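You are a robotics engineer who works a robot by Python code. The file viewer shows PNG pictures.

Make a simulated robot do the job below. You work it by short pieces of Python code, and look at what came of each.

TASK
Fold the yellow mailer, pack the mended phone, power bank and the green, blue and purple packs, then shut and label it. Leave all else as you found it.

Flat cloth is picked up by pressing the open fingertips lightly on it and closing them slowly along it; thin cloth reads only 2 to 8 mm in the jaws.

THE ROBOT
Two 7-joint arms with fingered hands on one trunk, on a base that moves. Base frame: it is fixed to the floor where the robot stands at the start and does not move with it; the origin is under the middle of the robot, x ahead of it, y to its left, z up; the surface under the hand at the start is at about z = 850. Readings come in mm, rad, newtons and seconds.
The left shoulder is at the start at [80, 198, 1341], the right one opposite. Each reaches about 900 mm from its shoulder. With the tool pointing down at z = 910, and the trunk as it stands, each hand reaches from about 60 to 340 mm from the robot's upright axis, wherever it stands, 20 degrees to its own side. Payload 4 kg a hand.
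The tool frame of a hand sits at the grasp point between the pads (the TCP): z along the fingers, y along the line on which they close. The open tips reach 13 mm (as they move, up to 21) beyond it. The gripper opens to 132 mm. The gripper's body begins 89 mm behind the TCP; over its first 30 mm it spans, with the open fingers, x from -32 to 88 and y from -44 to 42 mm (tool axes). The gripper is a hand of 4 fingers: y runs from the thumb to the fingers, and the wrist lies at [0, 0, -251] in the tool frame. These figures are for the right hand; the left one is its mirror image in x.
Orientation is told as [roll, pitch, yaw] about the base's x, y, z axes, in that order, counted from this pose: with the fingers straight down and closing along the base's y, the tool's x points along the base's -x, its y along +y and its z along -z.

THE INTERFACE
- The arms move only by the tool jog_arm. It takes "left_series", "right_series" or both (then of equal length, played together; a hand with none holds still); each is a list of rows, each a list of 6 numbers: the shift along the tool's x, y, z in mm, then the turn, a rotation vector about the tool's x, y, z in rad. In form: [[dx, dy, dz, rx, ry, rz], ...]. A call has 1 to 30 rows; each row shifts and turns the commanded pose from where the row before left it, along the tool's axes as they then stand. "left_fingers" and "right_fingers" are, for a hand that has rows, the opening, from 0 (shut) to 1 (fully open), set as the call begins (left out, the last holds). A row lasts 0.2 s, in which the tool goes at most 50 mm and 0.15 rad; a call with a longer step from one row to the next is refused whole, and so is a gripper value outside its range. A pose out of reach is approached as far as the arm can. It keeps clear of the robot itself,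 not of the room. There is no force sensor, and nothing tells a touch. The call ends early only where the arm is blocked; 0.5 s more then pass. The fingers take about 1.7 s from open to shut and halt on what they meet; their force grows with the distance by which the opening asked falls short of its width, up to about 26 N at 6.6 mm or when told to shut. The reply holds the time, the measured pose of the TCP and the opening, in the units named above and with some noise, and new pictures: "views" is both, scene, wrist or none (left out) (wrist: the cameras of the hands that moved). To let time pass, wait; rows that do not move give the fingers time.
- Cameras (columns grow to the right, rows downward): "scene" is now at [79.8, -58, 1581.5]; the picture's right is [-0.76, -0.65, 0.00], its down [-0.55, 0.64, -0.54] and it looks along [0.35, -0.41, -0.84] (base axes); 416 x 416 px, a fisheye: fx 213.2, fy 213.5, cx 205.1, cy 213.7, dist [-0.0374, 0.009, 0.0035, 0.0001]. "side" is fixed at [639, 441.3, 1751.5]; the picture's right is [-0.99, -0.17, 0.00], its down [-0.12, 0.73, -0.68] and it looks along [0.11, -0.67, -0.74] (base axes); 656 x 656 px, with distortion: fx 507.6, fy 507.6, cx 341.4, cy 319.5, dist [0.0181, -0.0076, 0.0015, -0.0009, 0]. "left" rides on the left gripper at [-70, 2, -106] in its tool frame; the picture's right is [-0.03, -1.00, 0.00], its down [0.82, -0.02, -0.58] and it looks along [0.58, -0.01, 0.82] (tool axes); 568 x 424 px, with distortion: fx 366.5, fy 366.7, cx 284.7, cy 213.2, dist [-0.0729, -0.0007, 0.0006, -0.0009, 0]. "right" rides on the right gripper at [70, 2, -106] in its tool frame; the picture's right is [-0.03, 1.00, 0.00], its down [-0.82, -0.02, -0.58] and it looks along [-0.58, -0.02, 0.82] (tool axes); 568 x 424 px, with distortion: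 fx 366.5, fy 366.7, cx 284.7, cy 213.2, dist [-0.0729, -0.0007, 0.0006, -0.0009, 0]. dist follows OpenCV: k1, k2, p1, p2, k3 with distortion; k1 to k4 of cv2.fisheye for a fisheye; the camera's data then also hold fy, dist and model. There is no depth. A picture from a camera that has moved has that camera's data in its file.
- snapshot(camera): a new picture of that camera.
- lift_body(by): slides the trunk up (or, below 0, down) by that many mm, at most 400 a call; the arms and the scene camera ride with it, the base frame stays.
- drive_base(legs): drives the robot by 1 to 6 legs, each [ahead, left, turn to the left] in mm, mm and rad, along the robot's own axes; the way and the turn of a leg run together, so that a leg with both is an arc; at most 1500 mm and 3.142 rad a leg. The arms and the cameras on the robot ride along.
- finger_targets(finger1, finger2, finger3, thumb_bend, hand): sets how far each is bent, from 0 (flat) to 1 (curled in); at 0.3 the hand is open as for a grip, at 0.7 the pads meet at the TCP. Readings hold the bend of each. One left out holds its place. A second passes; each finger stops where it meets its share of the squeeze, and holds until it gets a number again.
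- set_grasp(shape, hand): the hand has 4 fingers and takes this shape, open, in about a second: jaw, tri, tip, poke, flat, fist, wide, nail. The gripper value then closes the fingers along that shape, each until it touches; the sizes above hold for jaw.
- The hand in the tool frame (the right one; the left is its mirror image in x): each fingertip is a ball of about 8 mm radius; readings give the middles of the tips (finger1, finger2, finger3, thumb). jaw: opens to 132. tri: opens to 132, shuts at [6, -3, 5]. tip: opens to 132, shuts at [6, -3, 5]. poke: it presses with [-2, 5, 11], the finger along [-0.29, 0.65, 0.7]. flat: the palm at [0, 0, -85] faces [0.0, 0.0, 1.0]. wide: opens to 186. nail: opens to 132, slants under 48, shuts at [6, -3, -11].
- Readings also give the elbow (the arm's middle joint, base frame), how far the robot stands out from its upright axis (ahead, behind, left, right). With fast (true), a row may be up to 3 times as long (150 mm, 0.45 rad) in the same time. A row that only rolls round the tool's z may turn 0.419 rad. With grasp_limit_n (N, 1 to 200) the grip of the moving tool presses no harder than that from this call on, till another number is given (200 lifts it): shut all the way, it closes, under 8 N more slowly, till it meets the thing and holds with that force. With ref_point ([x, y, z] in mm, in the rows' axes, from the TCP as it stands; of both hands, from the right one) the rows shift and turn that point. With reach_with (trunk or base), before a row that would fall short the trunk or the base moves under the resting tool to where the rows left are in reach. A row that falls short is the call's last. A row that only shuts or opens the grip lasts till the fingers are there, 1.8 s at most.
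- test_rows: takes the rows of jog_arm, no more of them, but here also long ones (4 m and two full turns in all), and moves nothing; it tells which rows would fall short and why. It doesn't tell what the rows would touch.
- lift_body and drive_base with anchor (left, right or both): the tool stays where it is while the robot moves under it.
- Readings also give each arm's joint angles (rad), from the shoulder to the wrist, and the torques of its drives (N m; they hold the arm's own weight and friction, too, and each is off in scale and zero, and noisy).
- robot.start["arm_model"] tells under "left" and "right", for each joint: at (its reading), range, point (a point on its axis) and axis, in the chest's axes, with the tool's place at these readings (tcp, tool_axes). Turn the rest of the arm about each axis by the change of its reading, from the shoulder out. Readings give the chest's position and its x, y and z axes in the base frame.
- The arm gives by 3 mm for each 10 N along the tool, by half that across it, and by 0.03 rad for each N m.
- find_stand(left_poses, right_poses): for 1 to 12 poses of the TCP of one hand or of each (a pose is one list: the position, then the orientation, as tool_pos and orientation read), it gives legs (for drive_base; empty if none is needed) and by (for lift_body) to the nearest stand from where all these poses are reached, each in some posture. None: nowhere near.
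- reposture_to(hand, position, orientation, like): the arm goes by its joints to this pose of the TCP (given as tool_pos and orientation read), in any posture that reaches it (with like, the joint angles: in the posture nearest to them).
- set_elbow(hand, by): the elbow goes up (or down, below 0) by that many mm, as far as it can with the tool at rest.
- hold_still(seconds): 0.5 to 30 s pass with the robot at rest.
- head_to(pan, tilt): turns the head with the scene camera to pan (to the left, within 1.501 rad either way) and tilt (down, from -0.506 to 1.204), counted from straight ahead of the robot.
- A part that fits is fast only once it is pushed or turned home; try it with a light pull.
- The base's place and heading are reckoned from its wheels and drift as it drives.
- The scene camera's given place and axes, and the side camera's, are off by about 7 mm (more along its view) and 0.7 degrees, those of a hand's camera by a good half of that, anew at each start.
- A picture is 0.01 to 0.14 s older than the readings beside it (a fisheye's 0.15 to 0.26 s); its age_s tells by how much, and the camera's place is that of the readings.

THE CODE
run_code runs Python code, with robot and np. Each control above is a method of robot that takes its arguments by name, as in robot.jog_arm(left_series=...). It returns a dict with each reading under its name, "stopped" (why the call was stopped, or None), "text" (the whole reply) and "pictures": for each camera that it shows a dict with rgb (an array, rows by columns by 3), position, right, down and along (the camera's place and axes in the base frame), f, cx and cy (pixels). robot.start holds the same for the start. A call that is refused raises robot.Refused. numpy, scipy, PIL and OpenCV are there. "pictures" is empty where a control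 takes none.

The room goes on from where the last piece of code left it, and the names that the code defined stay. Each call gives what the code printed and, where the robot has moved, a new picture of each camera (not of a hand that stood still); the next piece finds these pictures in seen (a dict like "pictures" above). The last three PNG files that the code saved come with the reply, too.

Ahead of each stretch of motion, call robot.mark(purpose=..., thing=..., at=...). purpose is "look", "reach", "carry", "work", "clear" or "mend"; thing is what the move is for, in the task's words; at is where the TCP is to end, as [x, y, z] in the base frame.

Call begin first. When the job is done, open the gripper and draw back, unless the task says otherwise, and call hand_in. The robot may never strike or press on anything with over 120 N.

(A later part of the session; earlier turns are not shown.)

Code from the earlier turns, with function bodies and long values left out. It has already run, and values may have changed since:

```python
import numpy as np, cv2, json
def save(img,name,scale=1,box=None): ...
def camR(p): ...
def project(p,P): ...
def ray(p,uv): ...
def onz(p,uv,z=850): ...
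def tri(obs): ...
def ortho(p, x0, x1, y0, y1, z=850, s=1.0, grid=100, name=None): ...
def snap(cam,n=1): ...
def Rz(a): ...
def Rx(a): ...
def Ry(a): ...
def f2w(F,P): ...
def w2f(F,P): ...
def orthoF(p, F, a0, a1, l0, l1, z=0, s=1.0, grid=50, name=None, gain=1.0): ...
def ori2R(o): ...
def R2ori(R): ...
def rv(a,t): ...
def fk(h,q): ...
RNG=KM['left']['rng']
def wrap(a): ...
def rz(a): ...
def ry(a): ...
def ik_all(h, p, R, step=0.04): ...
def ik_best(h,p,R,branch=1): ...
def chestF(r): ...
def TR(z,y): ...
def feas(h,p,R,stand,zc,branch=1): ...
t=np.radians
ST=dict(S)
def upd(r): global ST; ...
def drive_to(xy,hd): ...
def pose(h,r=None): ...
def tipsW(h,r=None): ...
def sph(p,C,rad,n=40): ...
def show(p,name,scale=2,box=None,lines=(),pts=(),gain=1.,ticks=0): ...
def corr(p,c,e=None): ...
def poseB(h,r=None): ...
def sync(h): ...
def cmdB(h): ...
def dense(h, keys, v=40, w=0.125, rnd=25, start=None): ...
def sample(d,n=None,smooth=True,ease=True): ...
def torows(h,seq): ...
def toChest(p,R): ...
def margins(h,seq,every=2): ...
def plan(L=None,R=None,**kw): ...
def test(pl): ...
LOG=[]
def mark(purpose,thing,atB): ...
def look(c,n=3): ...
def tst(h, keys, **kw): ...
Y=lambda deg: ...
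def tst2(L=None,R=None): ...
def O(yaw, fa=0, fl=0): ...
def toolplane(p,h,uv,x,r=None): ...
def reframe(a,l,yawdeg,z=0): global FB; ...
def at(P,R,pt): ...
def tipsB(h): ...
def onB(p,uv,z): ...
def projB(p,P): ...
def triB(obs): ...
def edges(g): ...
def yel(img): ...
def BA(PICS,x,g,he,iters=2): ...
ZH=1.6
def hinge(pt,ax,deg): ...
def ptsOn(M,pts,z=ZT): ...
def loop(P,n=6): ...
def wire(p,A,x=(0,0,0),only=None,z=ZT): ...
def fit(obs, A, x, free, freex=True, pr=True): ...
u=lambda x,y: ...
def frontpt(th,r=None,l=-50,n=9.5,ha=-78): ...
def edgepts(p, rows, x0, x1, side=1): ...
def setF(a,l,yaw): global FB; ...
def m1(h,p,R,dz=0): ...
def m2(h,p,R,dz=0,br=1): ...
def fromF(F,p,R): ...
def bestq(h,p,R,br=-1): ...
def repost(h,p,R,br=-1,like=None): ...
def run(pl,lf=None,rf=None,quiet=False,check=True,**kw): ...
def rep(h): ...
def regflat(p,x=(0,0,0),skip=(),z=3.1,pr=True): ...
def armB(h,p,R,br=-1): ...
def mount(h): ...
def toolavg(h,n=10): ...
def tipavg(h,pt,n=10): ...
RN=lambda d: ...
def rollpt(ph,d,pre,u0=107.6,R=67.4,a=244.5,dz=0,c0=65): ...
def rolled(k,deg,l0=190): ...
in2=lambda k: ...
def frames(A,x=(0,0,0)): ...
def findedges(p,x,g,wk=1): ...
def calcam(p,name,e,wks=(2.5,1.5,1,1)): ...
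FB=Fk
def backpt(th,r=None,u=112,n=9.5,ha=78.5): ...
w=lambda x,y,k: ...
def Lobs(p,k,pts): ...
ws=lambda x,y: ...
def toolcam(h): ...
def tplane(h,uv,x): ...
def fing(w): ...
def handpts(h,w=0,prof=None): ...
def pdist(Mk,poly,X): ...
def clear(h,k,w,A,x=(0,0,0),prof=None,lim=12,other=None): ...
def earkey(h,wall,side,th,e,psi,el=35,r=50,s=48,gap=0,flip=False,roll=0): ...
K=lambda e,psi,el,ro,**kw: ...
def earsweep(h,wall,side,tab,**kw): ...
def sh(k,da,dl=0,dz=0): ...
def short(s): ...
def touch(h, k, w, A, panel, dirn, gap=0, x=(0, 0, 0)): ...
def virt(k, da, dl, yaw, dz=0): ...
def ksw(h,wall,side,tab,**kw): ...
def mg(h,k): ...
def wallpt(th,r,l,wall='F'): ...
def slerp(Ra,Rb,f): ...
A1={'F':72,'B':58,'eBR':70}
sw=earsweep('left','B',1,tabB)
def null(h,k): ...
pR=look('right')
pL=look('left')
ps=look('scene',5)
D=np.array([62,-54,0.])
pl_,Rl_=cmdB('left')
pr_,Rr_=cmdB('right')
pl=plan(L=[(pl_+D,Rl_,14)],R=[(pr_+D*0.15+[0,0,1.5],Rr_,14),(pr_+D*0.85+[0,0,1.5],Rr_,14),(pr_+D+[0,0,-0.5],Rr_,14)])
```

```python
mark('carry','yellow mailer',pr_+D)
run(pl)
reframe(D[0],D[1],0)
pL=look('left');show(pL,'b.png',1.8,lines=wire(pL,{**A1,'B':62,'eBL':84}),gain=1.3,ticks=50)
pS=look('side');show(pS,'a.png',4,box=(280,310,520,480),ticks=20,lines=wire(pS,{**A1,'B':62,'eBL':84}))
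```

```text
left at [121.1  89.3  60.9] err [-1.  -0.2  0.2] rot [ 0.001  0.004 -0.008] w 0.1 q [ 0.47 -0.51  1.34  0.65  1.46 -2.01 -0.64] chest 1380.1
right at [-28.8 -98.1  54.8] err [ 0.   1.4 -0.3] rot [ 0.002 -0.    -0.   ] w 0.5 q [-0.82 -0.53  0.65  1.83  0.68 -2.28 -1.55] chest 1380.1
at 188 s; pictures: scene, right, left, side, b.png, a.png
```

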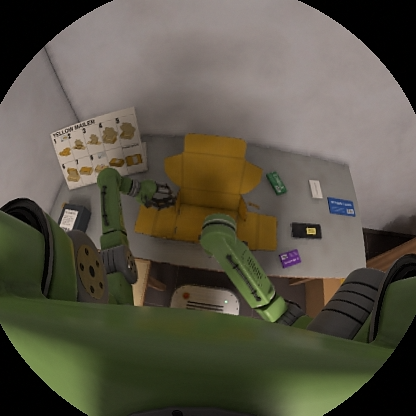

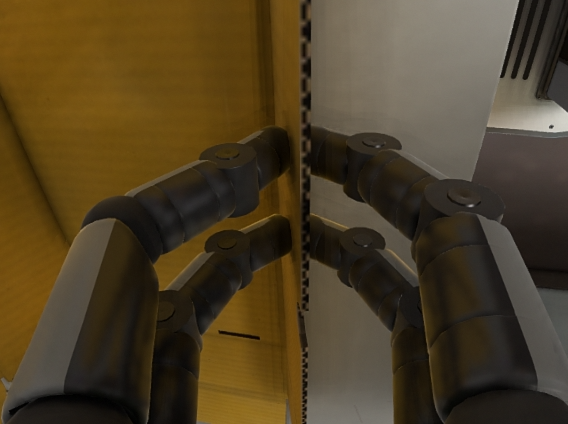

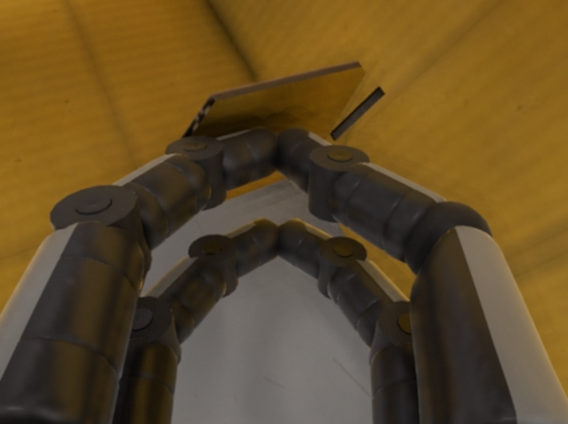

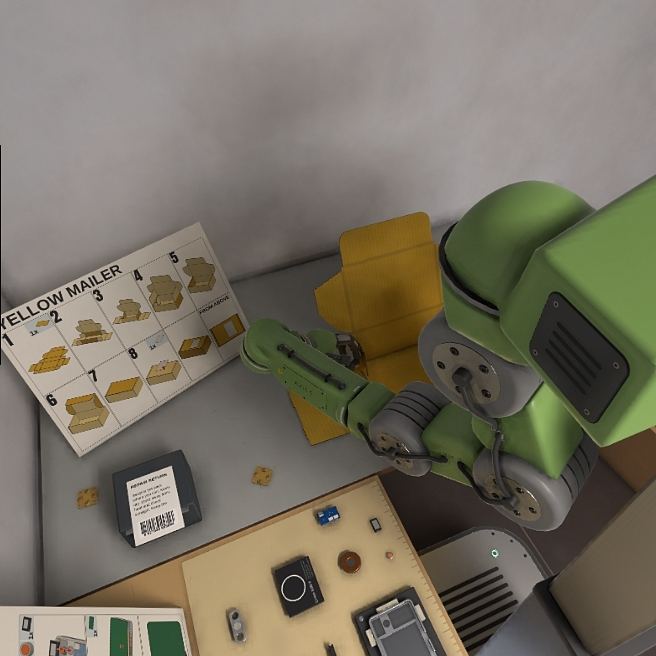

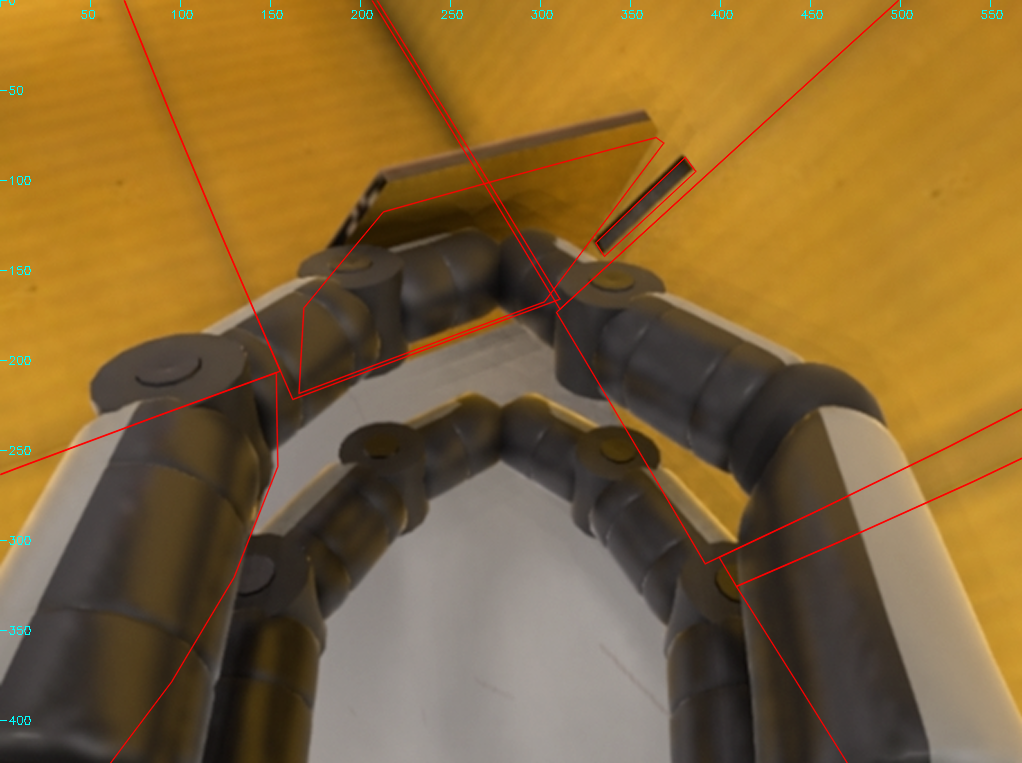

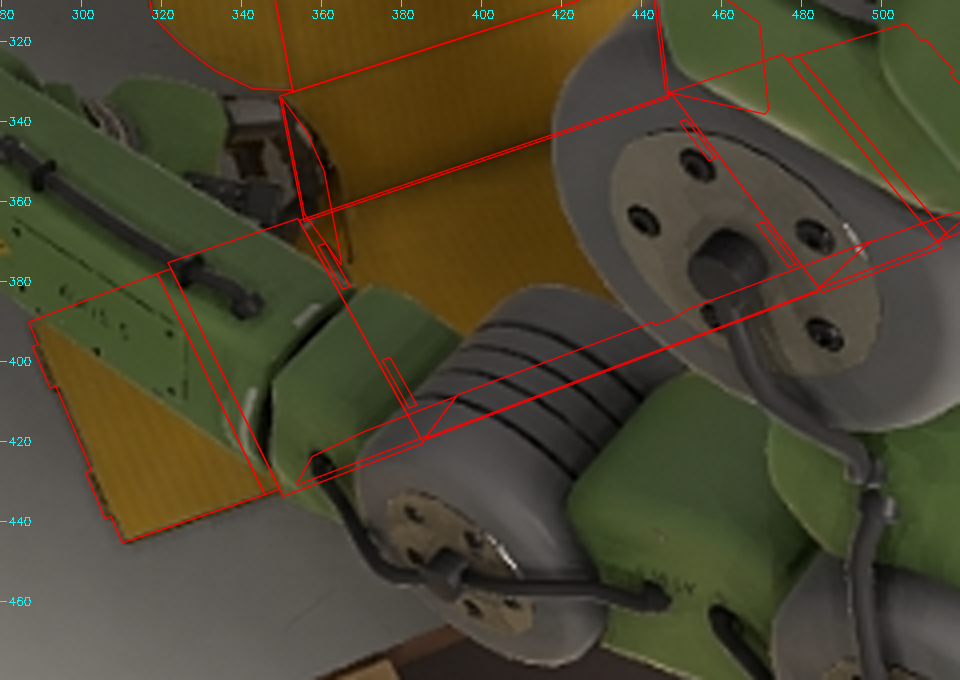

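```python
tabB=[(96,66,33,35,0,0,51,48),(134,66,50,36,0,0,50,48)]
sw=earsweep('left','B',1,tabB)
for e,th,k in sw: print(e,k[0].round(0),clear('left',k,0,{**A1,'B':th,'eBL':e}))
mark('work','yellow mailer: back left ear',sw[-1][2][0])
run(plan(L=[(k[0],k[1],10) for e,_,k in sw]))
pL=look('left');show(pL,'b.png',1.8,lines=wire(pL,{**A1,'B':60,'eBL':125}),gain=1.3,ticks=50)
```

```text
96.0 [ 61. 139.  60.] eBL:f1.0 0.1
108.0 [ 59. 129.  61.] eBL:f1.0 0.1
120.0 [ 60. 120.  60.] eBL:f1.0 0.1
132.0 [ 62. 111.  59.] eBL:f1.0 0.1, B:f2.0 9.4
134.0 [ 62. 110.  59.] eBL:f1.0 0.1, B:f2.0 8.8
STOPPED: stopped in row 5 (left hand): the arm was blocked (arm near the robot's body); the commanded pose is now the measured one
left at [ 59.6 118.5  58.6] err [-2.6  8.5 -0.2] rot [-0.036  0.002 -0.075] w 0.1 q [ 0.35 -0.7   1.33  0.95  1.25 -1.81 -0.43] chest 1379.1
Traceback (most recent call last):
  File "code120", line 6, in <module>
    run(plan(L=[(k[0],k[1],10) for e,_,k in sw]))
    ~~~^^^^^^^^^^^^^^^^^^^^^^^^^^^^^^^^^^^^^^^^^^
  File "code39", line 17, in run
    raise RuntimeError(str(r['stopped'])+str(bad))
RuntimeError: stopped in row 5 (left hand): the arm was blocked (arm near the robot's body); the commanded pose is now the measured one[]
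at 190 s; pictures: scene, left, side
```

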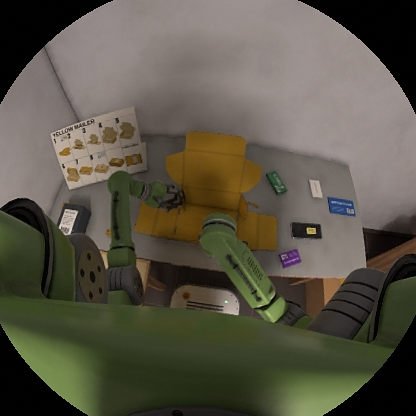

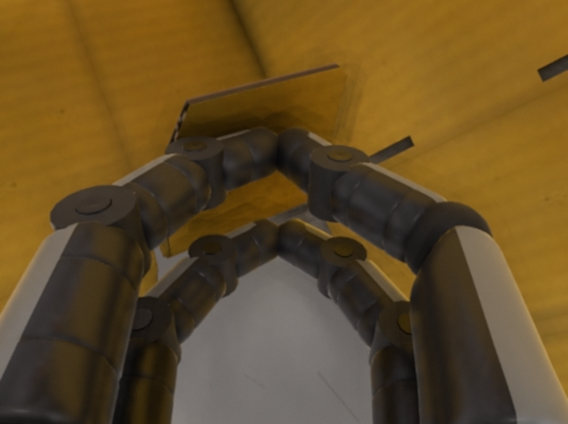

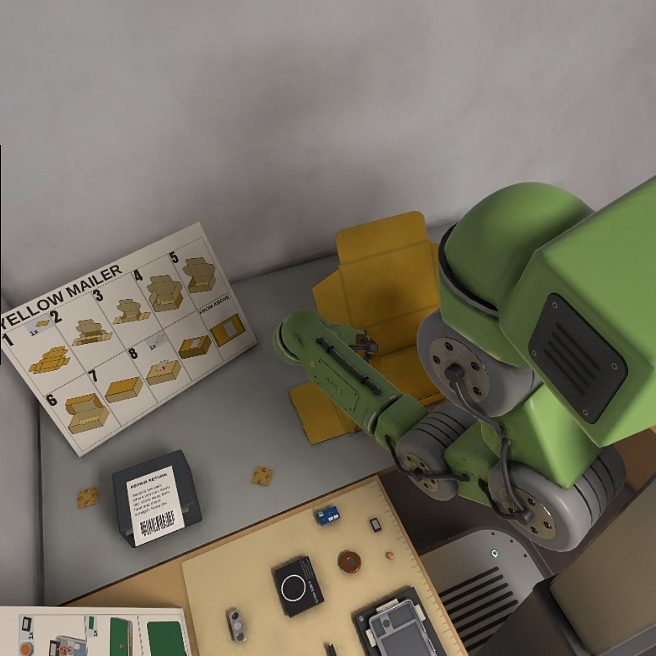

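```python
rel=[earkey('left','B',1,64,e,psi,el,gap=g,r=51,s=48) for e,psi,el,g in ((108,38,35,0),(92,32,36,1),(72,26,38,6),(60,22,42,18))]
mark('clear','yellow mailer: back left ear',rel[-1][0])
run(plan(L=[(k[0],k[1],22) for k in rel]))
null('left',cmdB('left'))
r=upd(robot.set_elbow(hand='left',by=-70));rep('left');print(r['text'][-300:])
pL=look('left');show(pL,'b.png',1.8,lines=wire(pL,{**A1,'B':58,'eBL':66}),gain=1.3,ticks=50)
```

```text
left at [ 84.2 180.   52.9] err [-0.5 -0.1  1.5] rot [ 0.002  0.003 -0.004] w 0.1 q [ 0.46 -0.02  1.07  0.39  1.51 -2.29 -0.57] chest 1377.9
0.02 [ 0.46  0.02  1.25  0.05  1.39 -2.12 -0.76] j3 [  81.  200. -168.] j4 [ 235.  276. -183.]
0.10 [ 0.46  0.    1.22  0.13  1.41 -2.16 -0.71] j3 [  79.  199. -168.] j4 [ 232.  274. -192.]
0.18 [ 0.46 -0.01  1.17  0.21  1.44 -2.2  -0.67] j3 [  78.  198. -168.] j4 [ 229.  273. -201.]
0.26 [ 0.46 -0.01  1.12  0.3   1.47 -2.24 -0.63] j3 [  77.  198. -168.] j4 [ 227.  272. -210.]
0.34 [ 0.46 -0.01  1.07  0.38  1.5  -2.28 -0.59] j3 [  77.  198. -168.] j4 [ 225.  271. -218.]
0.43 [ 0.46 -0.    1.01  0.46  1.53 -2.32 -0.54] j3 [  78.  198. -168.] j4 [ 223.  270. -227.]
0.50 [ 0.46  0.01  0.94  0.55  1.56 -2.36 -0.49] j3 [  80.  199. -168.] j4 [ 221.  269. -236.]
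0.46 [ 0.46  0.02  0.87  0.64  1.6  -2.4  -0.44] j3 [  82.  200. -168.] j4 [ 220.  268. -245.]
0.41 [ 0.46  0.04  0.78  0.73  1.64 -2.45 -0.39] j3 [  86.  202. -168.] j4 [ 218.  267. -255.]
0.37 [ 0.46  0.07  0.69  0.83  1.68 -2.49 -0.33] j3 [  90.  204. -167.] j4 [ 218.  267. -264.]
0.32 [ 0.46  0.11  0.58  0.93  1.72 -2.54 -0.27] j3 [  96.  207. -167.] j4 [ 217.  267. -273.]
0.27 [ 0.46  0.16  0.45  1.04  1.77 -2.59 -0.21] j3 [ 103.  211. -166.] j4 [ 216.  266. -282.]
0.21 [ 0.46  0.23  0.29  1.16  1.83 -2.65 -0.14] j3 [ 113.  216. -163.] j4 [ 216.  266. -291.]
0.15 [ 0.46  0.35  0.02  1.33  1.89 -2.71 -0.07] j3 [ 131.  224. -158.] j4 [ 216.  266. -301.]
left at [ 84.5 179.8  52.4] err [-0.2 -0.3  1. ] rot [ 0.005  0.    -0.   ] w 0.1 q [ 0.46 -0.02  1.06  0.42  1.52 -2.31 -0.55] chest 1376.8
4, 1073.3]
trunk travel left (down, up): [-788.0, 52.0]
robot x, y, heading: [333.1, 72.8, -1.033]
stands out: [550.0, 275.0, 457.0, 347.0]
chest position: [334.5, 68.7, 1376.8]
chest axes: [[0.5095, -0.8605, -0.0014], [0.8605, 0.5095, -0.0007], [0.0013, -0.0008, 1.0]]
head pan, tilt: [0.148, 1.148]
at 192 s; pictures: scene, left, side, b.png
```

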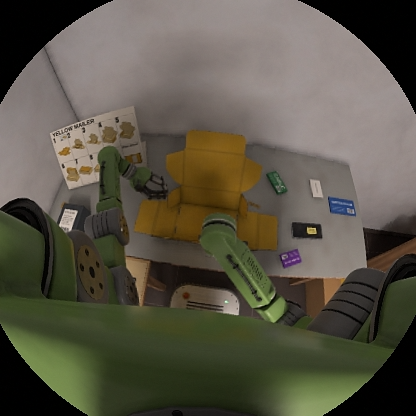

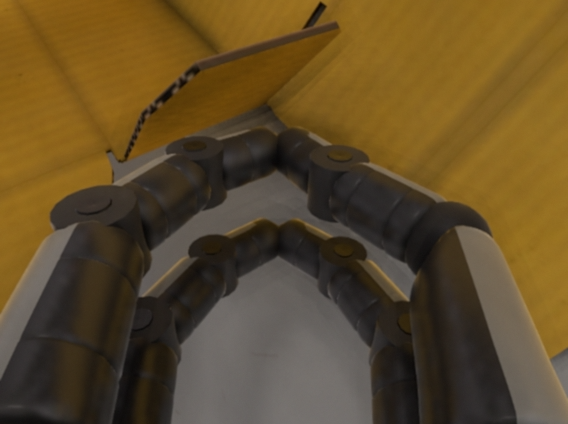

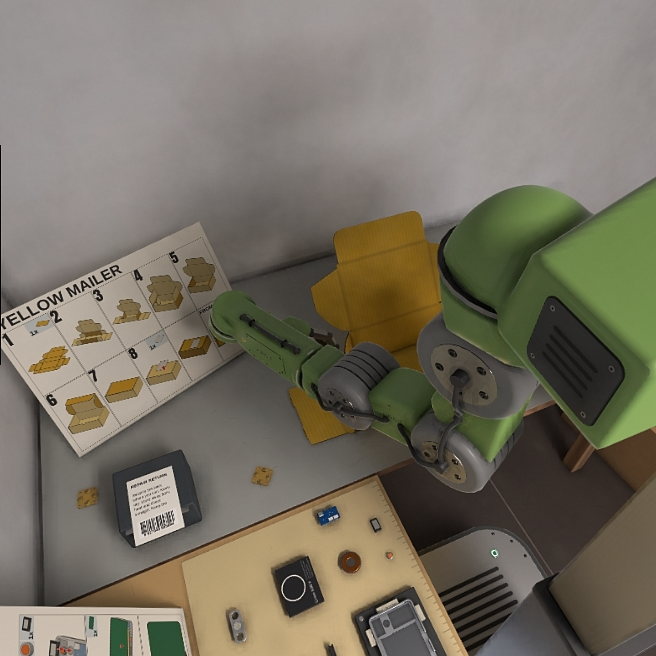

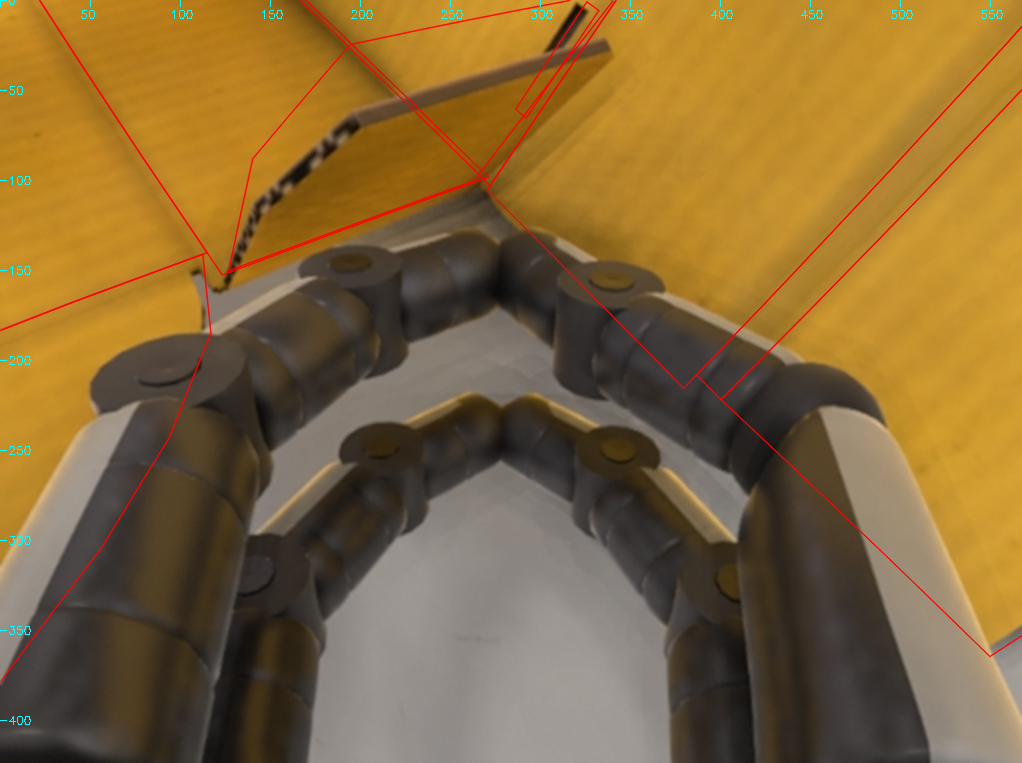

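```python
obs=[(pL,'eBL',(136.5,189.7),(196,63)),(pL,'eBL',(149,165),(140,113)),(pL,'eBL',(82.5,189.7),(337,22)),(pL,'B',(153,117),(119,161)),(pL,'dL',(154,109),(107,150)),(pL,'base',(24.7,114.7),(322,4)),(pL,'IL',(70.6,279.4),(549,362))]
A2,x2=fit(obs,{**A1,'B':58,'eBL':55},np.zeros(3),['B','eBL'])
ps=look('scene',8)
# register the scene view on the blank by eye: draw the model with two right-ear angles
L1=[(l,(255,0,0)) for l in wire(ps,{**A2,'eBR':70},x2)]
show(ps,'a.png',9,box=(160,170,280,255),gain=1.5,ticks=10)
show(ps,'b.png',9,box=(160,170,280,255),gain=1.5,lines=L1)
```

```text
x [ 5.9 -3.   1.3] {'B': 56.6, 'eBL': 59.6} res [-0.5 -0.3  0.3  0.9  1.9 -1.1  1.4 -0.2  2.7 -0.3 -1.2  2.7 -1.8 -1.7]
at 192 s; pictures: a.png, b.png
```

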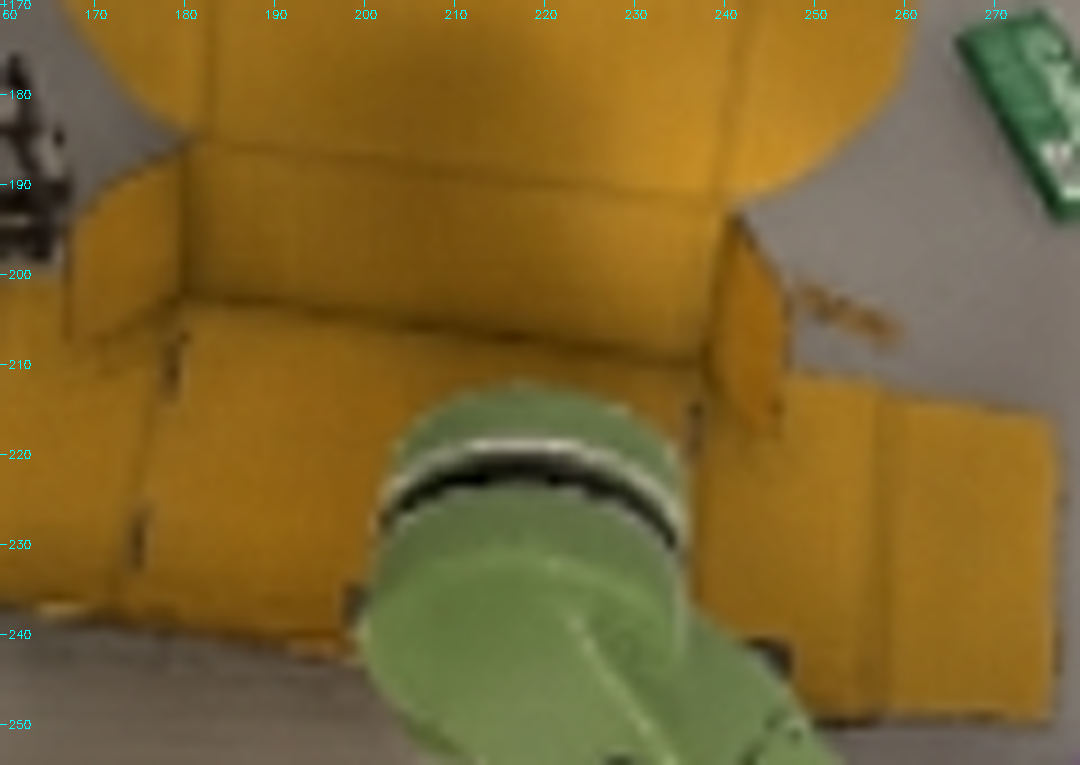

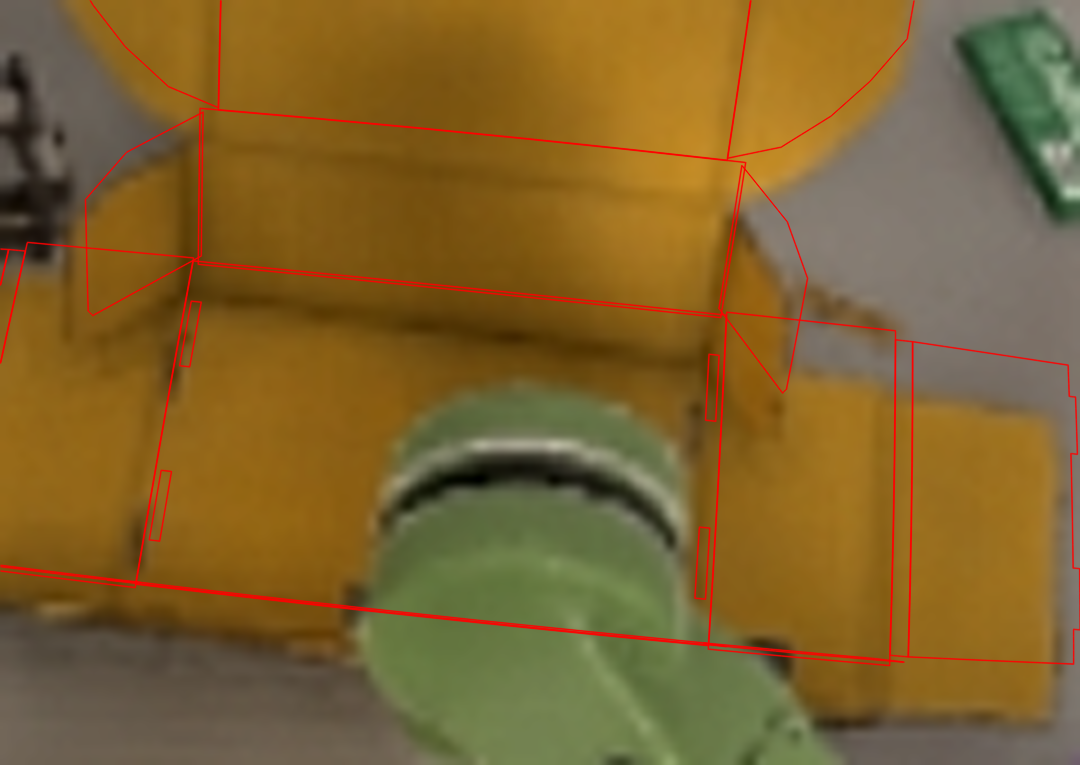

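```python
def cval(h,q):
    x=78.7+167.9*np.sin(q[1])*np.cos(q[0]);y=197.6+167.9*np.sin(q[1])*np.sin(q[0]);return 0.68*x+0.73*y
def simq(h,seq,q0=None,pr=True,dz=0):
    q=np.array(ST[h+'_joint angles'] if q0 is None else q0,float);o=[]
    for k in seq:
        pc,Rc=toChest(k[0],k[1]);c=[x for x in ik_all(h,pc-[0,0,dz],Rc,0.01) if x[1][5]<0 and x[0]>0.01]
        if not c: o.append((-1,0,q));continue
        b=min(c,key=lambda x:np.sum((x[1]-q)**2));q=b[1];o.append((b[0],cval(h,q),q))
    if pr: print(h,'margin',' '.join('%.2f'%x[0] for x in o),'\n   body',' '.join('%d'%x[1] for x in o),'\n   end',o[-1][2].round(2))
    return o
def startq(h,seq,dz=0):
    pc,Rc=toChest(seq[0][0],seq[0][1]);best=None
    for x in ik_all(h,pc-[0,0,dz],Rc,0.05):
        if x[1][5]<0 and x[0]>0.05:
            o=simq(h,seq,x[1],False,dz);s=min(min(v[0] for v in o)/0.25,(min(v[1] for v in o)-101)/25)
            if best is None or s>best[0]: best=(s,x[1])
    return best
A1={'F':86,'B':57,'eBR':70,'eBL':60}
mF=np.array([-np.sin(t(86)),0,-np.cos(t(86))])
for psi0,el,psi1 in ((0,40,55),(10,42,55),(15,45,58)):
    tabF=[(0,86,psi0,el,0,1.5,50,51),(30,86,psi0+6,el-3,0,0,50,49),(60,86,24,37,0,0,50,48),(90,86,36,35,0,0,50,48),(126,86,psi1,34,0,0,50,48)]
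    sw=earsweep('left','F',1,tabF);k0=touch('left',earkey('left','F',1,86,0,psi0,el,r=50,s=54),0,A1,'eFL',mF,9)
    seq=[(k0[0]+[-3,40,20],k0[1]),k0]+[k for _,_,k in sw]
    b=startq('left',seq);print(psi0,el,b);simq('left',seq,b[1])
for e,th,k in sw: print(e,k[0].round(0),clear('left',k,0,{**A1,'eFL':e},other=(cmdB('right'),0)))
```

```text
0 40 None
Traceback (most recent call last):
  File "code123", line 25, in <module>
    b=startq('left',seq);print(psi0,el,b);simq('left',seq,b[1])
                                                          ~^^^
TypeError: 'NoneType' object is not subscriptable
at 192 s; pictures: none, as the robot has not moved
```

```python
def mkF(h,side,th,psi0,el,psi1,out=32):
    tabF=[(0,th,psi0,el,0,1.5,50,51),(30,th,psi0+6,el-2,0,0,50,49),(60,th,max(24,psi0+12),el-4,0,0,50,48),(90,th,max(36,psi0+20),el-5,0,0,50,48),(126,th,psi1,el-6,0,0,50,48)]
    m=np.array([-np.sin(t(th)),0,-np.cos(t(th))]);nm='eFL' if side>0 else 'eFR'
    sw=earsweep(h,'F',side,tabF);k0=touch(h,earkey(h,'F',side,th,0,psi0,el,r=50,s=54),0,{**A1,'F':th},nm,m,9)
    return (k0[0]+[-3,out*side,15],k0[1]),k0,sw
for psi0,el,psi1 in ((0,40,55),(10,35,55),(10,42,55),(20,35,58),(20,45,58),(28,40,62),(28,32,62)):
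    pre,k0,sw=mkF('left',1,86,psi0,el,psi1);seq=[pre,k0]+[k for _,_,k in sw]
    b=startq('left',seq);print(psi0,el,b)
    if b: simq('left',seq,b[1])
```

```text
0 40 None
10 35 None
10 42 None
20 35 None
20 45 None
28 40 None
28 32 None
at 192 s; pictures: none, as the robot has not moved
```

```python
for k in seq[:3]: print(k[0].round(),k[1].round(2).tolist(),m2('left',*k,0,-1),m2('left',*k,0,1))
```

```text
[-127.  219.   59.] [[0.88, -0.31, -0.36], [-0.47, -0.47, -0.75], [0.06, 0.83, -0.56]] -- --
[-124.  187.   44.] [[0.88, -0.31, -0.36], [-0.47, -0.47, -0.75], [0.06, 0.83, -0.56]] 0.00[j5 1.7 j6 -2.8 j7 -1.5 ph 1.2-1.2] 0.00[j5 2.3 j6 2.8 j7 -0.8 ph 1.2-1.2]
[-103.  184.   46.] [[0.88, -0.31, -0.36], [-0.47, -0.47, -0.75], [0.06, 0.83, -0.56]] -- --
at 192 s; pictures: none, as the robot has not moved
```

```python
def mkF(h,side,th,el0,el1,psi0=-8,psi1=85,out=30):
    es=np.array([0,30,60,90,126.]);ps_=psi0+(psi1-psi0)*es/126;els=el0+(el1-el0)*es/126
    tabF=[(e,th,p,el,0,0,50,50) for e,p,el in zip(es,ps_,els)]
    nm='eFL' if side>0 else 'eFR';n=np.array([np.sin(t(th)),0,np.cos(t(th))]);o=[]
    for e,th_,k in earsweep(h,'F',side,tabF):
        m=np.sin(t(e))*np.array([0,side,0])-np.cos(t(e))*n
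        o.append((e,th,touch(h,k,0,{**A1,'F':th,nm:e},nm,m,0)))
    k0=(o[0][2][0]-n*11,o[0][2][1])
    return (k0[0]+[-3,out*side*0.6,out*1.3],k0[1]),k0,o
for el0,el1,psi0,psi1 in ((60,60,-8,85),(65,55,-10,80),(70,65,-15,90),(55,50,-12,75)):
    pre,k0,sw=mkF('left',1,86,el0,el1,psi0,psi1);seq=[pre,k0]+[k for _,_,k in sw]
    b=startq('left',seq);print(el0,el1,b)
    if b: simq('left',seq,b[1])
```

```text
60 60 (np.float64(-1.6134077472477413), array([ 0.78928652, -0.95946756,  1.11101483,  1.64845273,  1.70617016,
       -2.74371808, -0.85924286]))
left margin 0.12 0.28 0.31 0.26 0.16 0.09 0.02 0.02 0.04 0.04 0.02 0.04 0.04 0.02 
   body 60 69 73 82 91 99 110 117 125 135 144 151 157 160 
   end [-0.05 -0.36  1.34  0.63  1.36 -2.84 -1.69]
65 55 (np.float64(-1.1903900411399695), array([ 0.72838349, -0.86113643,  0.88507607,  1.87606035,  1.68508405,
       -2.77471467, -0.72599433]))
left margin 0.09 0.35 0.36 0.24 0.14 0.05 0.03 0.02 0.01 0.02 0.04 0.03 0.04 0.02 
   body 71 82 86 92 98 104 109 116 125 134 144 154 162 166 
   end [-0.02 -0.29  1.37  0.45  1.41 -2.84 -1.63]
70 65 (np.float64(-0.5013501148452713), array([ 0.65697951, -0.72263588,  0.58349421,  2.13914168,  1.64329439,
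       -2.79174369, -0.55205857]))
left margin 0.07 0.40 0.41 0.25 0.12 0.04 0.03 0.04 0.03 0.04 0.02 0.01 0.02 0.03 
   body 88 97 100 109 114 115 115 118 124 131 140 147 153 155 
   end [-0.09 -0.42  1.28  0.83  1.31 -2.83 -1.76]
55 50 (np.float64(-1.635314712428445), array([ 0.87239374, -0.96639245,  1.13184849,  1.58454396,  1.80195719,
       -2.7665271 , -0.83942467]))
left margin 0.10 0.29 0.31 0.24 0.15 0.06 0.02 0.02 0.04 0.03 0.03 0.01 0.03 0.03 
   body 60 70 73 80 89 99 108 118 129 141 152 162 171 174 
   end [ 0.02 -0.2   1.37  0.28  1.45 -2.83 -1.59]
at 192 s; pictures: none, as the robot has not moved
```

```python
def score(h,k,dz=0):
    pc,Rc=toChest(k[0],k[1]);best=-9
    for x in ik_all(h,pc-[0,0,dz],Rc,0.06):
        q=x[1]
        if q[5]<0:
            mg_=np.minimum(q-RNG[:,0],RNG[:,1]-q)[:6].min()
            best=max(best,min(mg_/0.25,(cval(h,q)-101)/25))
    return best
for P in ((-100,170,50),(-60,160,50),(-35,105,50)):
    print(P,'rows fa, cols fl',(-50,-40,-30,-20,-10,0))
    for fa in (-20,-10,0,10,20,30):
        print('%4d'%fa,' '.join('%5.1f'%score('left',(np.array(P,float),O(170,fa,fl))) for fl in (-50,-40,-30,-20,-10,0)))
```

```text
(-100, 170, 50) rows fa, cols fl (-50, -40, -30, -20, -10, 0)
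 -20  -0.0  -0.4  -0.4  -0.3   0.0   0.4
 -10  -0.4  -0.6  -0.6  -0.1   0.0   0.4
   0  -0.5  -0.3  -0.2   0.3   0.6   1.0
  10  -0.5  -0.0   0.4   0.5   0.5   0.6
  20  -0.1   0.5   1.1   0.1   0.1   0.3
  30   0.2   0.6  -0.4  -0.7  -1.3  -0.3
(-60, 160, 50) rows fa, cols fl (-50, -40, -30, -20, -10, 0)
 -20   0.7   0.5   0.5   0.6   0.6   0.6
 -10   0.4   0.1   0.2   0.3   0.6   0.8
   0   0.3   0.2   0.4   0.7   0.8   1.1
  10   0.5   0.6   1.0   1.3   1.3   1.5
  20   0.8   1.2   0.9   0.8   0.9   0.9
  30   1.0   0.5   0.8   0.2   0.5   0.3
(-35, 105, 50) rows fa, cols fl (-50, -40, -30, -20, -10, 0)
 -20   1.1   1.0   1.1   1.1   0.9   0.9
 -10   0.9   0.8   1.0   1.0   1.2   1.4
   0   0.9   1.0   1.3   1.4   1.5   1.6
  10   1.3   1.4   1.9   1.6   1.9   2.2
  20   1.9   1.3   1.2   1.1   1.5   1.7
  30   1.0   0.7   1.0   0.8   1.1   1.6
at 192 s; pictures: none, as the robot has not moved
```

```python
def mkF(h,side,th,y0,y1,f0,f1,eend=126,r=50,s=51):
    nm='eFL' if side>0 else 'eFR';n=np.array([np.sin(t(th)),0,np.cos(t(th))]);hh=np.array([-np.cos(t(th)),0,np.sin(t(th))]);lat=np.array([0,side,0.]);o=[]
    H=np.array([-76.5,side*117,ZH])+r*hh
    for e in np.r_[np.arange(0,eend-3,12),eend]:
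        f=e/126;R=O(y0+(y1-y0)*f,f0[0]+(f1[0]-f0[0])*f,f0[1]+(f1[1]-f0[1])*f)
        d=np.cos(t(e))*lat+np.sin(t(e))*n;m=np.sin(t(e))*lat-np.cos(t(e))*n
        k=at(H+s*d+(ZH+8)*m,R,(-18*np.sign(R[:,0]@m),0,5))
        o.append((e,th,touch(h,k,0,{**A1,'F':th,nm:e},nm,m,0)))
    k0=(o[0][2][0]-n*11,o[0][2][1])
    return (k0[0]+[-6,side*25,35],k0[1]),k0,o
for f0,f1 in (((19,-30),(10,-30)),((17,-27),(8,-30)),((20,-34),(10,-34))):
    pre,k0,sw=mkF('left',1,86,180,100,f0,f1);seq=[pre,k0]+[k for _,_,k in sw]
    b=startq('left',seq);print(f0,f1,b)
    if b: simq('left',seq,b[1])
for e,th,k in sw: print(e,k[0].round(0),clear('left',k,0,{**A1,'eFL':e},other=(cmdB('right'),0)))
```

```text
(19, -30) (10, -30) (np.float64(-0.49050973912094437), array([ 0.92343931, -0.71329263,  0.56112438,  2.05216824,  1.87373006,
       -2.8102065 , -0.98010008]))
left margin 0.05 0.41 0.44 0.42 0.41 0.41 0.42 0.42 0.43 0.43 0.43 0.44 0.45 0.45 
   body 88 94 96 104 112 117 122 128 134 140 147 147 148 148 
   end [ 0.36 -0.34  0.27  1.98  1.49 -2.41 -2.21]
(17, -27) (8, -30) (np.float64(-0.8420594158379106), array([ 0.86818245, -0.78121685,  0.65263017,  2.02858668,  1.71137858,
       -2.69419901, -1.06378379]))
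left margin 0.17 0.41 0.43 0.47 0.44 0.43 0.42 0.42 0.41 0.40 0.41 0.42 0.42 0.42 
   body 79 84 87 94 103 108 114 121 128 135 138 140 142 143 
   end [ 0.35 -0.37  0.37  1.9   1.51 -2.44 -2.18]
(20, -34) (10, -34) (np.float64(-1.1672966370310724), array([ 0.96741859, -0.86338453,  0.85074179,  1.81264274,  1.84296853,
       -2.74510007, -1.10757345]))
left margin 0.12 0.35 0.37 0.42 0.42 0.43 0.44 0.45 0.46 0.47 0.47 0.47 0.47 0.47 
   body 71 77 79 86 93 98 103 109 114 119 124 130 135 135 
   end [ 0.4  -0.42  0.44  1.83  1.54 -2.39 -2.27]
0 [-108.  169.   50.] eFL:f3.0 -0.3
12 [-97. 172.  49.] eFL:f2.0 -0.4
24 [-86. 173.  49.] eFL:f2.0 -0.4
36 [-75. 172.  49.] eFL:f2.0 -0.5
48 [-65. 169.  49.] eFL:f2.0 -0.1
60 [-56. 164.  49.] eFL:f2.0 -0.2
72 [-48. 157.  49.] eFL:f2.0 -0.4
84 [-41. 150.  49.] eFL:f2.0 -0.1
96 [-37. 141.  49.] eFL:f2.0 -0.2
108 [-33. 133.  49.] eFL:f2.1 -0.3, F:f2.1.75 10.3
120 [-31. 125.  49.] eFL:f2.1 -0.1, F:f2.1.75 7.1
126 [-30. 121.  49.] eFL:f2.1.25 -0.4, F:f2.1.75 5.6
at 192 s; pictures: none, as the robot has not moved
```

```python
for dz in (0,45):
  for f0,f1 in (((19,-30),(10,-30)),((12,-18),(8,-28)),((8,-8),(8,-25)),((4,-3),(5,-25))):
    pre,k0,sw=mkF('left',1,88,180,100,f0,f1);pre=(k0[0]+[-3,6,40],k0[1]);seq=[pre,k0]+[k for _,_,k in sw]
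    b=startq('left',seq,dz);print(dz,f0,f1,b)
    if b: simq('left',seq,b[1],dz=dz)
```

```text
0 (19, -30) (10, -30) (np.float64(-0.05744599255996263), array([ 0.84217015, -0.62658942,  0.36205558,  2.21453384,  1.87598097,
       -2.79246967, -0.89410314]))
left margin 0.07 0.36 0.39 0.38 0.38 0.38 0.39 0.39 0.40 0.42 0.43 0.44 0.45 0.46 
   body 99 108 111 120 124 130 136 143 151 151 151 151 152 152 
   end [ 0.36 -0.31  0.23  1.99  1.49 -2.41 -2.21]
0 (12, -18) (8, -28) (np.float64(0.15102149850428873), array([ 0.57893987, -0.60868234,  0.31630044,  2.3423819 ,  1.5494426 ,
       -2.68770304, -0.81425478]))
left margin 0.17 0.24 0.28 0.33 0.36 0.36 0.35 0.35 0.35 0.35 0.35 0.35 0.37 0.37 
   body 104 112 114 119 126 135 139 144 149 155 162 169 166 170 
   end [ 0.32 -0.19  0.04  2.1   1.52 -2.49 -2.1 ]
0 (8, -8) (8, -25) (np.float64(0.530248812927743), array([ 0.32433766, -0.6028637 ,  0.31886865,  2.38399505,  1.31149836,
       -2.66643374, -0.67326526]))
left margin 0.18 0.19 0.24 0.28 0.30 0.36 0.35 0.34 0.33 0.35 0.36 0.38 0.40 0.40 
   body 114 122 124 128 133 136 140 145 152 152 153 155 156 160 
   end [ 0.29 -0.26  0.17  2.06  1.44 -2.46 -2.11]
0 (4, -3) (5, -25) (np.float64(0.3515801682762998), array([ 0.18440476, -0.65815957,  0.48011153,  2.27804804,  1.28570893,
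       -2.77444496, -0.49288638]))
left margin 0.09 0.30 0.34 0.33 0.29 0.27 0.25 0.24 0.22 0.24 0.26 0.28 0.29 0.31 
   body 115 123 126 128 132 134 138 144 151 153 156 159 162 161 
   end [ 0.28 -0.26  0.22  2.    1.5  -2.55 -2.02]
45 (19, -30) (10, -30) (np.float64(-0.029663140821809292), array([ 0.84217015, -0.62147866,  0.30278838,  2.11869029,  1.57732129,
       -2.48320134, -1.25011742]))
left margin 0.38 0.50 0.52 0.52 0.56 0.58 0.59 0.58 0.53 0.58 0.61 0.64 0.62 0.57 
   body 100 107 110 119 123 129 135 142 150 149 149 149 149 149 
   end [ 0.36 -0.33  0.23  1.86  1.32 -2.19 -2.44]
45 (12, -18) (8, -28) (np.float64(0.33667977928646), array([ 0.57893987, -0.57429924,  0.17709858,  2.29720066,  1.28768723,
       -2.38473524, -1.11596593]))
left margin 0.27 0.33 0.37 0.43 0.46 0.47 0.52 0.55 0.57 0.56 0.52 0.44 0.51 0.47 
   body 109 114 116 120 127 136 139 143 148 154 160 167 164 168 
   end [ 0.32 -0.2   0.01  1.99  1.33 -2.25 -2.35]
45 (8, -8) (8, -25) (np.float64(0.7799137584232357), array([ 0.32433766, -0.55227351,  0.13681886,  2.36545465,  1.05841889,
       -2.35348143, -0.945626  ]))
left margin 0.20 0.24 0.31 0.34 0.37 0.37 0.42 0.44 0.44 0.50 0.53 0.55 0.55 0.60 
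   body 120 128 128 131 136 145 148 153 161 159 159 160 161 157 
   end [ 0.29 -0.28  0.15  1.94  1.25 -2.22 -2.35]
45 (4, -3) (5, -25) (np.float64(0.6530901462176155), array([ 0.18440476, -0.63989215,  0.35884493,  2.23104722,  0.98876652,
       -2.41753295, -0.79666012]))
left margin 0.33 0.38 0.42 0.45 0.47 0.48 0.52 0.52 0.50 0.51 0.52 0.53 0.54 0.56 
   body 117 125 127 128 132 139 142 148 155 157 159 163 166 164 
   end [ 0.28 -0.23  0.12  1.93  1.3  -2.31 -2.27]
at 192 s; pictures: none, as the robot has not moved
```

```python
pR=look('right');show(pR,'b.png',2,lines=wire(pR,{**A1,'F':70}),gain=1.6,ticks=50);rep('right')
pS=look('side');show(pS,'a.png',4,box=(280,310,520,480),ticks=20,lines=wire(pS,{**A1,'F':70}))
```

```text
right at [-90.4 -44.3  54.7] err [ 0.4  1.2 -0.4] rot [ 0.002 -0.002 -0.002] w 0.6 q [-0.82 -0.56  0.71  1.8   0.68 -2.28 -1.55] chest 1376.8
at 192 s; pictures: b.png, a.png
```

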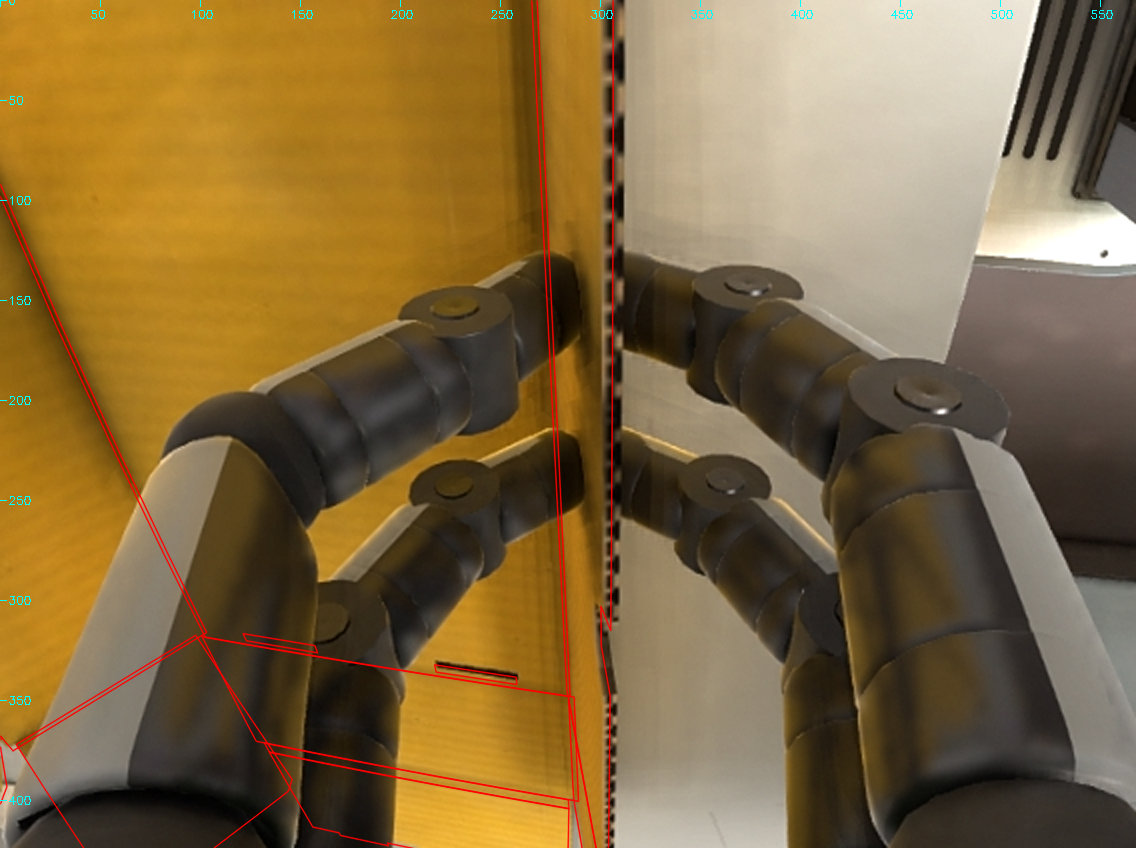

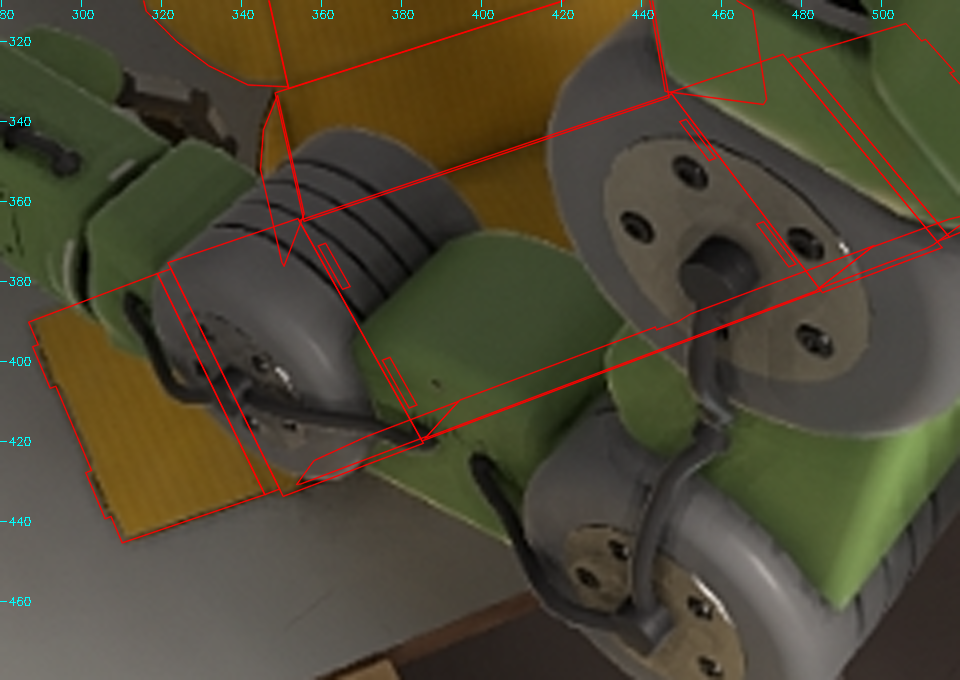

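```python
PT=(0,2,4.3)
def pinF(th,lean,r=48.3,l=-45.5,a0=1): return at(wallpt(th,r,l)+[a0,0,0],O(90,lean,0),PT)
ob=[(73,9),(82,-1),(92,-10),(102,-17),(112,-23),(124,-28)]
for th,le in ob:
    k=pinF(th,le);print(th,k[0].round(1),clear('right',k,2,{**A1,'F':th},lim=25))
simq('right',[pinF(*o) for o in ob])
pc,Rc=cmdB('left')
pre,k0,swFL=mkF('left',1,88,180,100,(8,-8),(8,-25));pre=(k0[0]+[-3,6,62],k0[1])
bq=startq('left',[pre,k0]+[k for _,_,k in swFL]);print(bq)
up=(np.array([55,205,118.]),slerp(Rc,k0[1],.2))
o=simq('left',[(pc+[-5,14,20],Rc),up])
def jpath(h,q0,q1,A,w=0,n=8,other=None):
    c,Rch=chestF(ST)
    for f in np.linspace(0,1,n+1):
        q=q0+(q1-q0)*f;tp,Rt,_,_=fk(h,q);k=(w2f(FB,c+Rch@tp),Rz(FB[1]).T@Rch@Rt);print('  ',k[0].round(),'%d'%cval(h,q),clear(h,k,w,A,lim=25,other=other))
jpath('left',o[-1][2],bq[1],{**A1,'F':124},other=(pinF(124,-28),0))
```

```text
73 [-88.3 -45.5  52.3] F:f1.0 -3.4
82 [-80.1 -45.5  53.7] F:f1.0 -3.5
92 [-71.1 -45.5  53.8] F:f2.0 -3.5
102 [-62.3 -45.5  52.4] F:f1.0 -3.4
112 [-53.9 -45.5  49.6] F:f1.0 -3.4
124 [-44.7 -45.5  44.5] F:f1.0 -3.4, base:f3.0 25.0
right margin 0.56 0.36 0.22 0.14 0.08 0.07 
   body 201 191 186 185 187 192 
   end [-0.47 -0.12  1.06  0.67  1.47 -2.79 -1.4 ]
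(np.float64(-0.37485531178279985), array([ 0.32431018, -0.80474228,  0.67086938,  2.2338729 ,  1.3114849 ,
       -2.66642177, -0.67324991]))
left margin 0.36 0.22 
   body 192 156 
   end [ 0.49 -0.26  1.44  0.48  1.58 -2.53 -0.46]
   [ 55. 206. 118.] 156 
   [ 45. 204. 102.] 146 
   [ 31. 200.  90.] 137 
   [ 13. 196.  81.] 128 
   [ -8. 192.  77.] 119 eFL:f1.0 15.0
   [-33. 187.  78.] 111 eFL:f1.0 11.4
   [-60. 182.  85.] 104 eFL:f2.0 15.0
   [-89. 178.  97.] 97 
   [-120.  175.  115.] 91
at 192 s; pictures: none, as the robot has not moved
```

```python
ob=[(73,9),(82,0),(92,-7),(102,-11),(113,-14),(126,-16)]
simq('right',[pinF(*o) for o in ob])
up=(np.array([62,225,100.]),slerp(Rc,k0[1],.15))
o=simq('left',[(pc+[-5,18,16],Rc),up])
tg=(np.array([-25,228,85.]),O(180,8,-14))
path=[tg,(np.array([-75,222,72.]),O(180,8,-11)),(np.array([-112,205,60.]),k0[1]),(k0[0]+[-3,14,3],k0[1]),k0]
bq=startq('left',path+[k for _,_,k in swFL]);print(bq);simq('left',path+[k for _,_,k in swFL],bq[1])
jpath('left',o[-1][2],bq[1],{**A1,'F':124},other=(pinF(124,-16),0))
for k in path: print(k[0].round(),clear('left',k,0,{**A1,'F':88},lim=25))
```

```text
right margin 0.56 0.38 0.25 0.20 0.18 0.17 
   body 201 192 188 186 186 187 
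   end [-0.52 -0.26  0.97  1.06  1.29 -2.69 -1.45]
left margin 0.35 0.35 
   body 195 175 
   end [ 0.53 -0.14  1.31  0.42  1.57 -2.51 -0.51]
(np.float64(0.1579590169172866), array([ 0.48230132, -0.41915152,  0.65126036,  1.81789116,  1.46683387,
       -2.70955735, -0.74361154]))
left margin 0.15 0.24 0.35 0.31 0.30 0.34 0.38 0.41 0.41 0.39 0.38 0.37 0.37 0.38 0.40 0.42 0.42 
   body 133 117 106 104 109 112 114 119 126 130 135 140 147 148 149 150 154 
   end [ 0.29 -0.31  0.25  2.01  1.42 -2.44 -2.13]
   [ 62. 226. 100.] 175 
   [ 59. 229.  91.] 170 
   [ 53. 232.  83.] 164 
   [ 45. 233.  78.] 159 
   [ 35. 234.  74.] 154 
   [ 23. 234.  73.] 148 
   [  9. 233.  74.] 143 
   [ -7. 231.  78.] 138 
   [-25. 229.  85.] 133 
[-25. 228.  85.] 
[-75. 222.  72.] eFL:f1.0.25 17.6
[-112.  205.   60.] eFL:f2.0.25 6.4
[-120.  183.   56.] eFL:f3.0 13.5
[-117.  169.   53.] eFL:f3.0 10.6, F:f2.1.5 24.5
at 192 s; pictures: none, as the robot has not moved
```

```python
mark('work','yellow mailer: front wall',pinF(*ob[-1])[0])
run(plan(R=[pinF(*o)+(7,) for o in ob],L=[(pc+[-5,18,16],Rc),up]))
T0=ST['time']
pR=look('right');show(pR,'b.png',1.8,lines=wire(pR,{**A1,'F':122}),gain=1.6,ticks=50)
```

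```text
left at [ 61.1 225.5 101.6] err [-0.9  0.5  1.6] rot [ 0.004 -0.001 -0.003] w 0.1 q [ 0.53 -0.15  1.3   0.45  1.58 -2.52 -0.49] chest 1379.6
right at [-43.5 -44.3  48.1] err [0.5 1.2 3.8] rot [ 0.003  0.01  -0.001] w 0.6 q [-0.52 -0.26  0.97  1.05  1.31 -2.7  -1.43] chest 1379.6
at 195 s; pictures: scene, right, left, side, b.png
```

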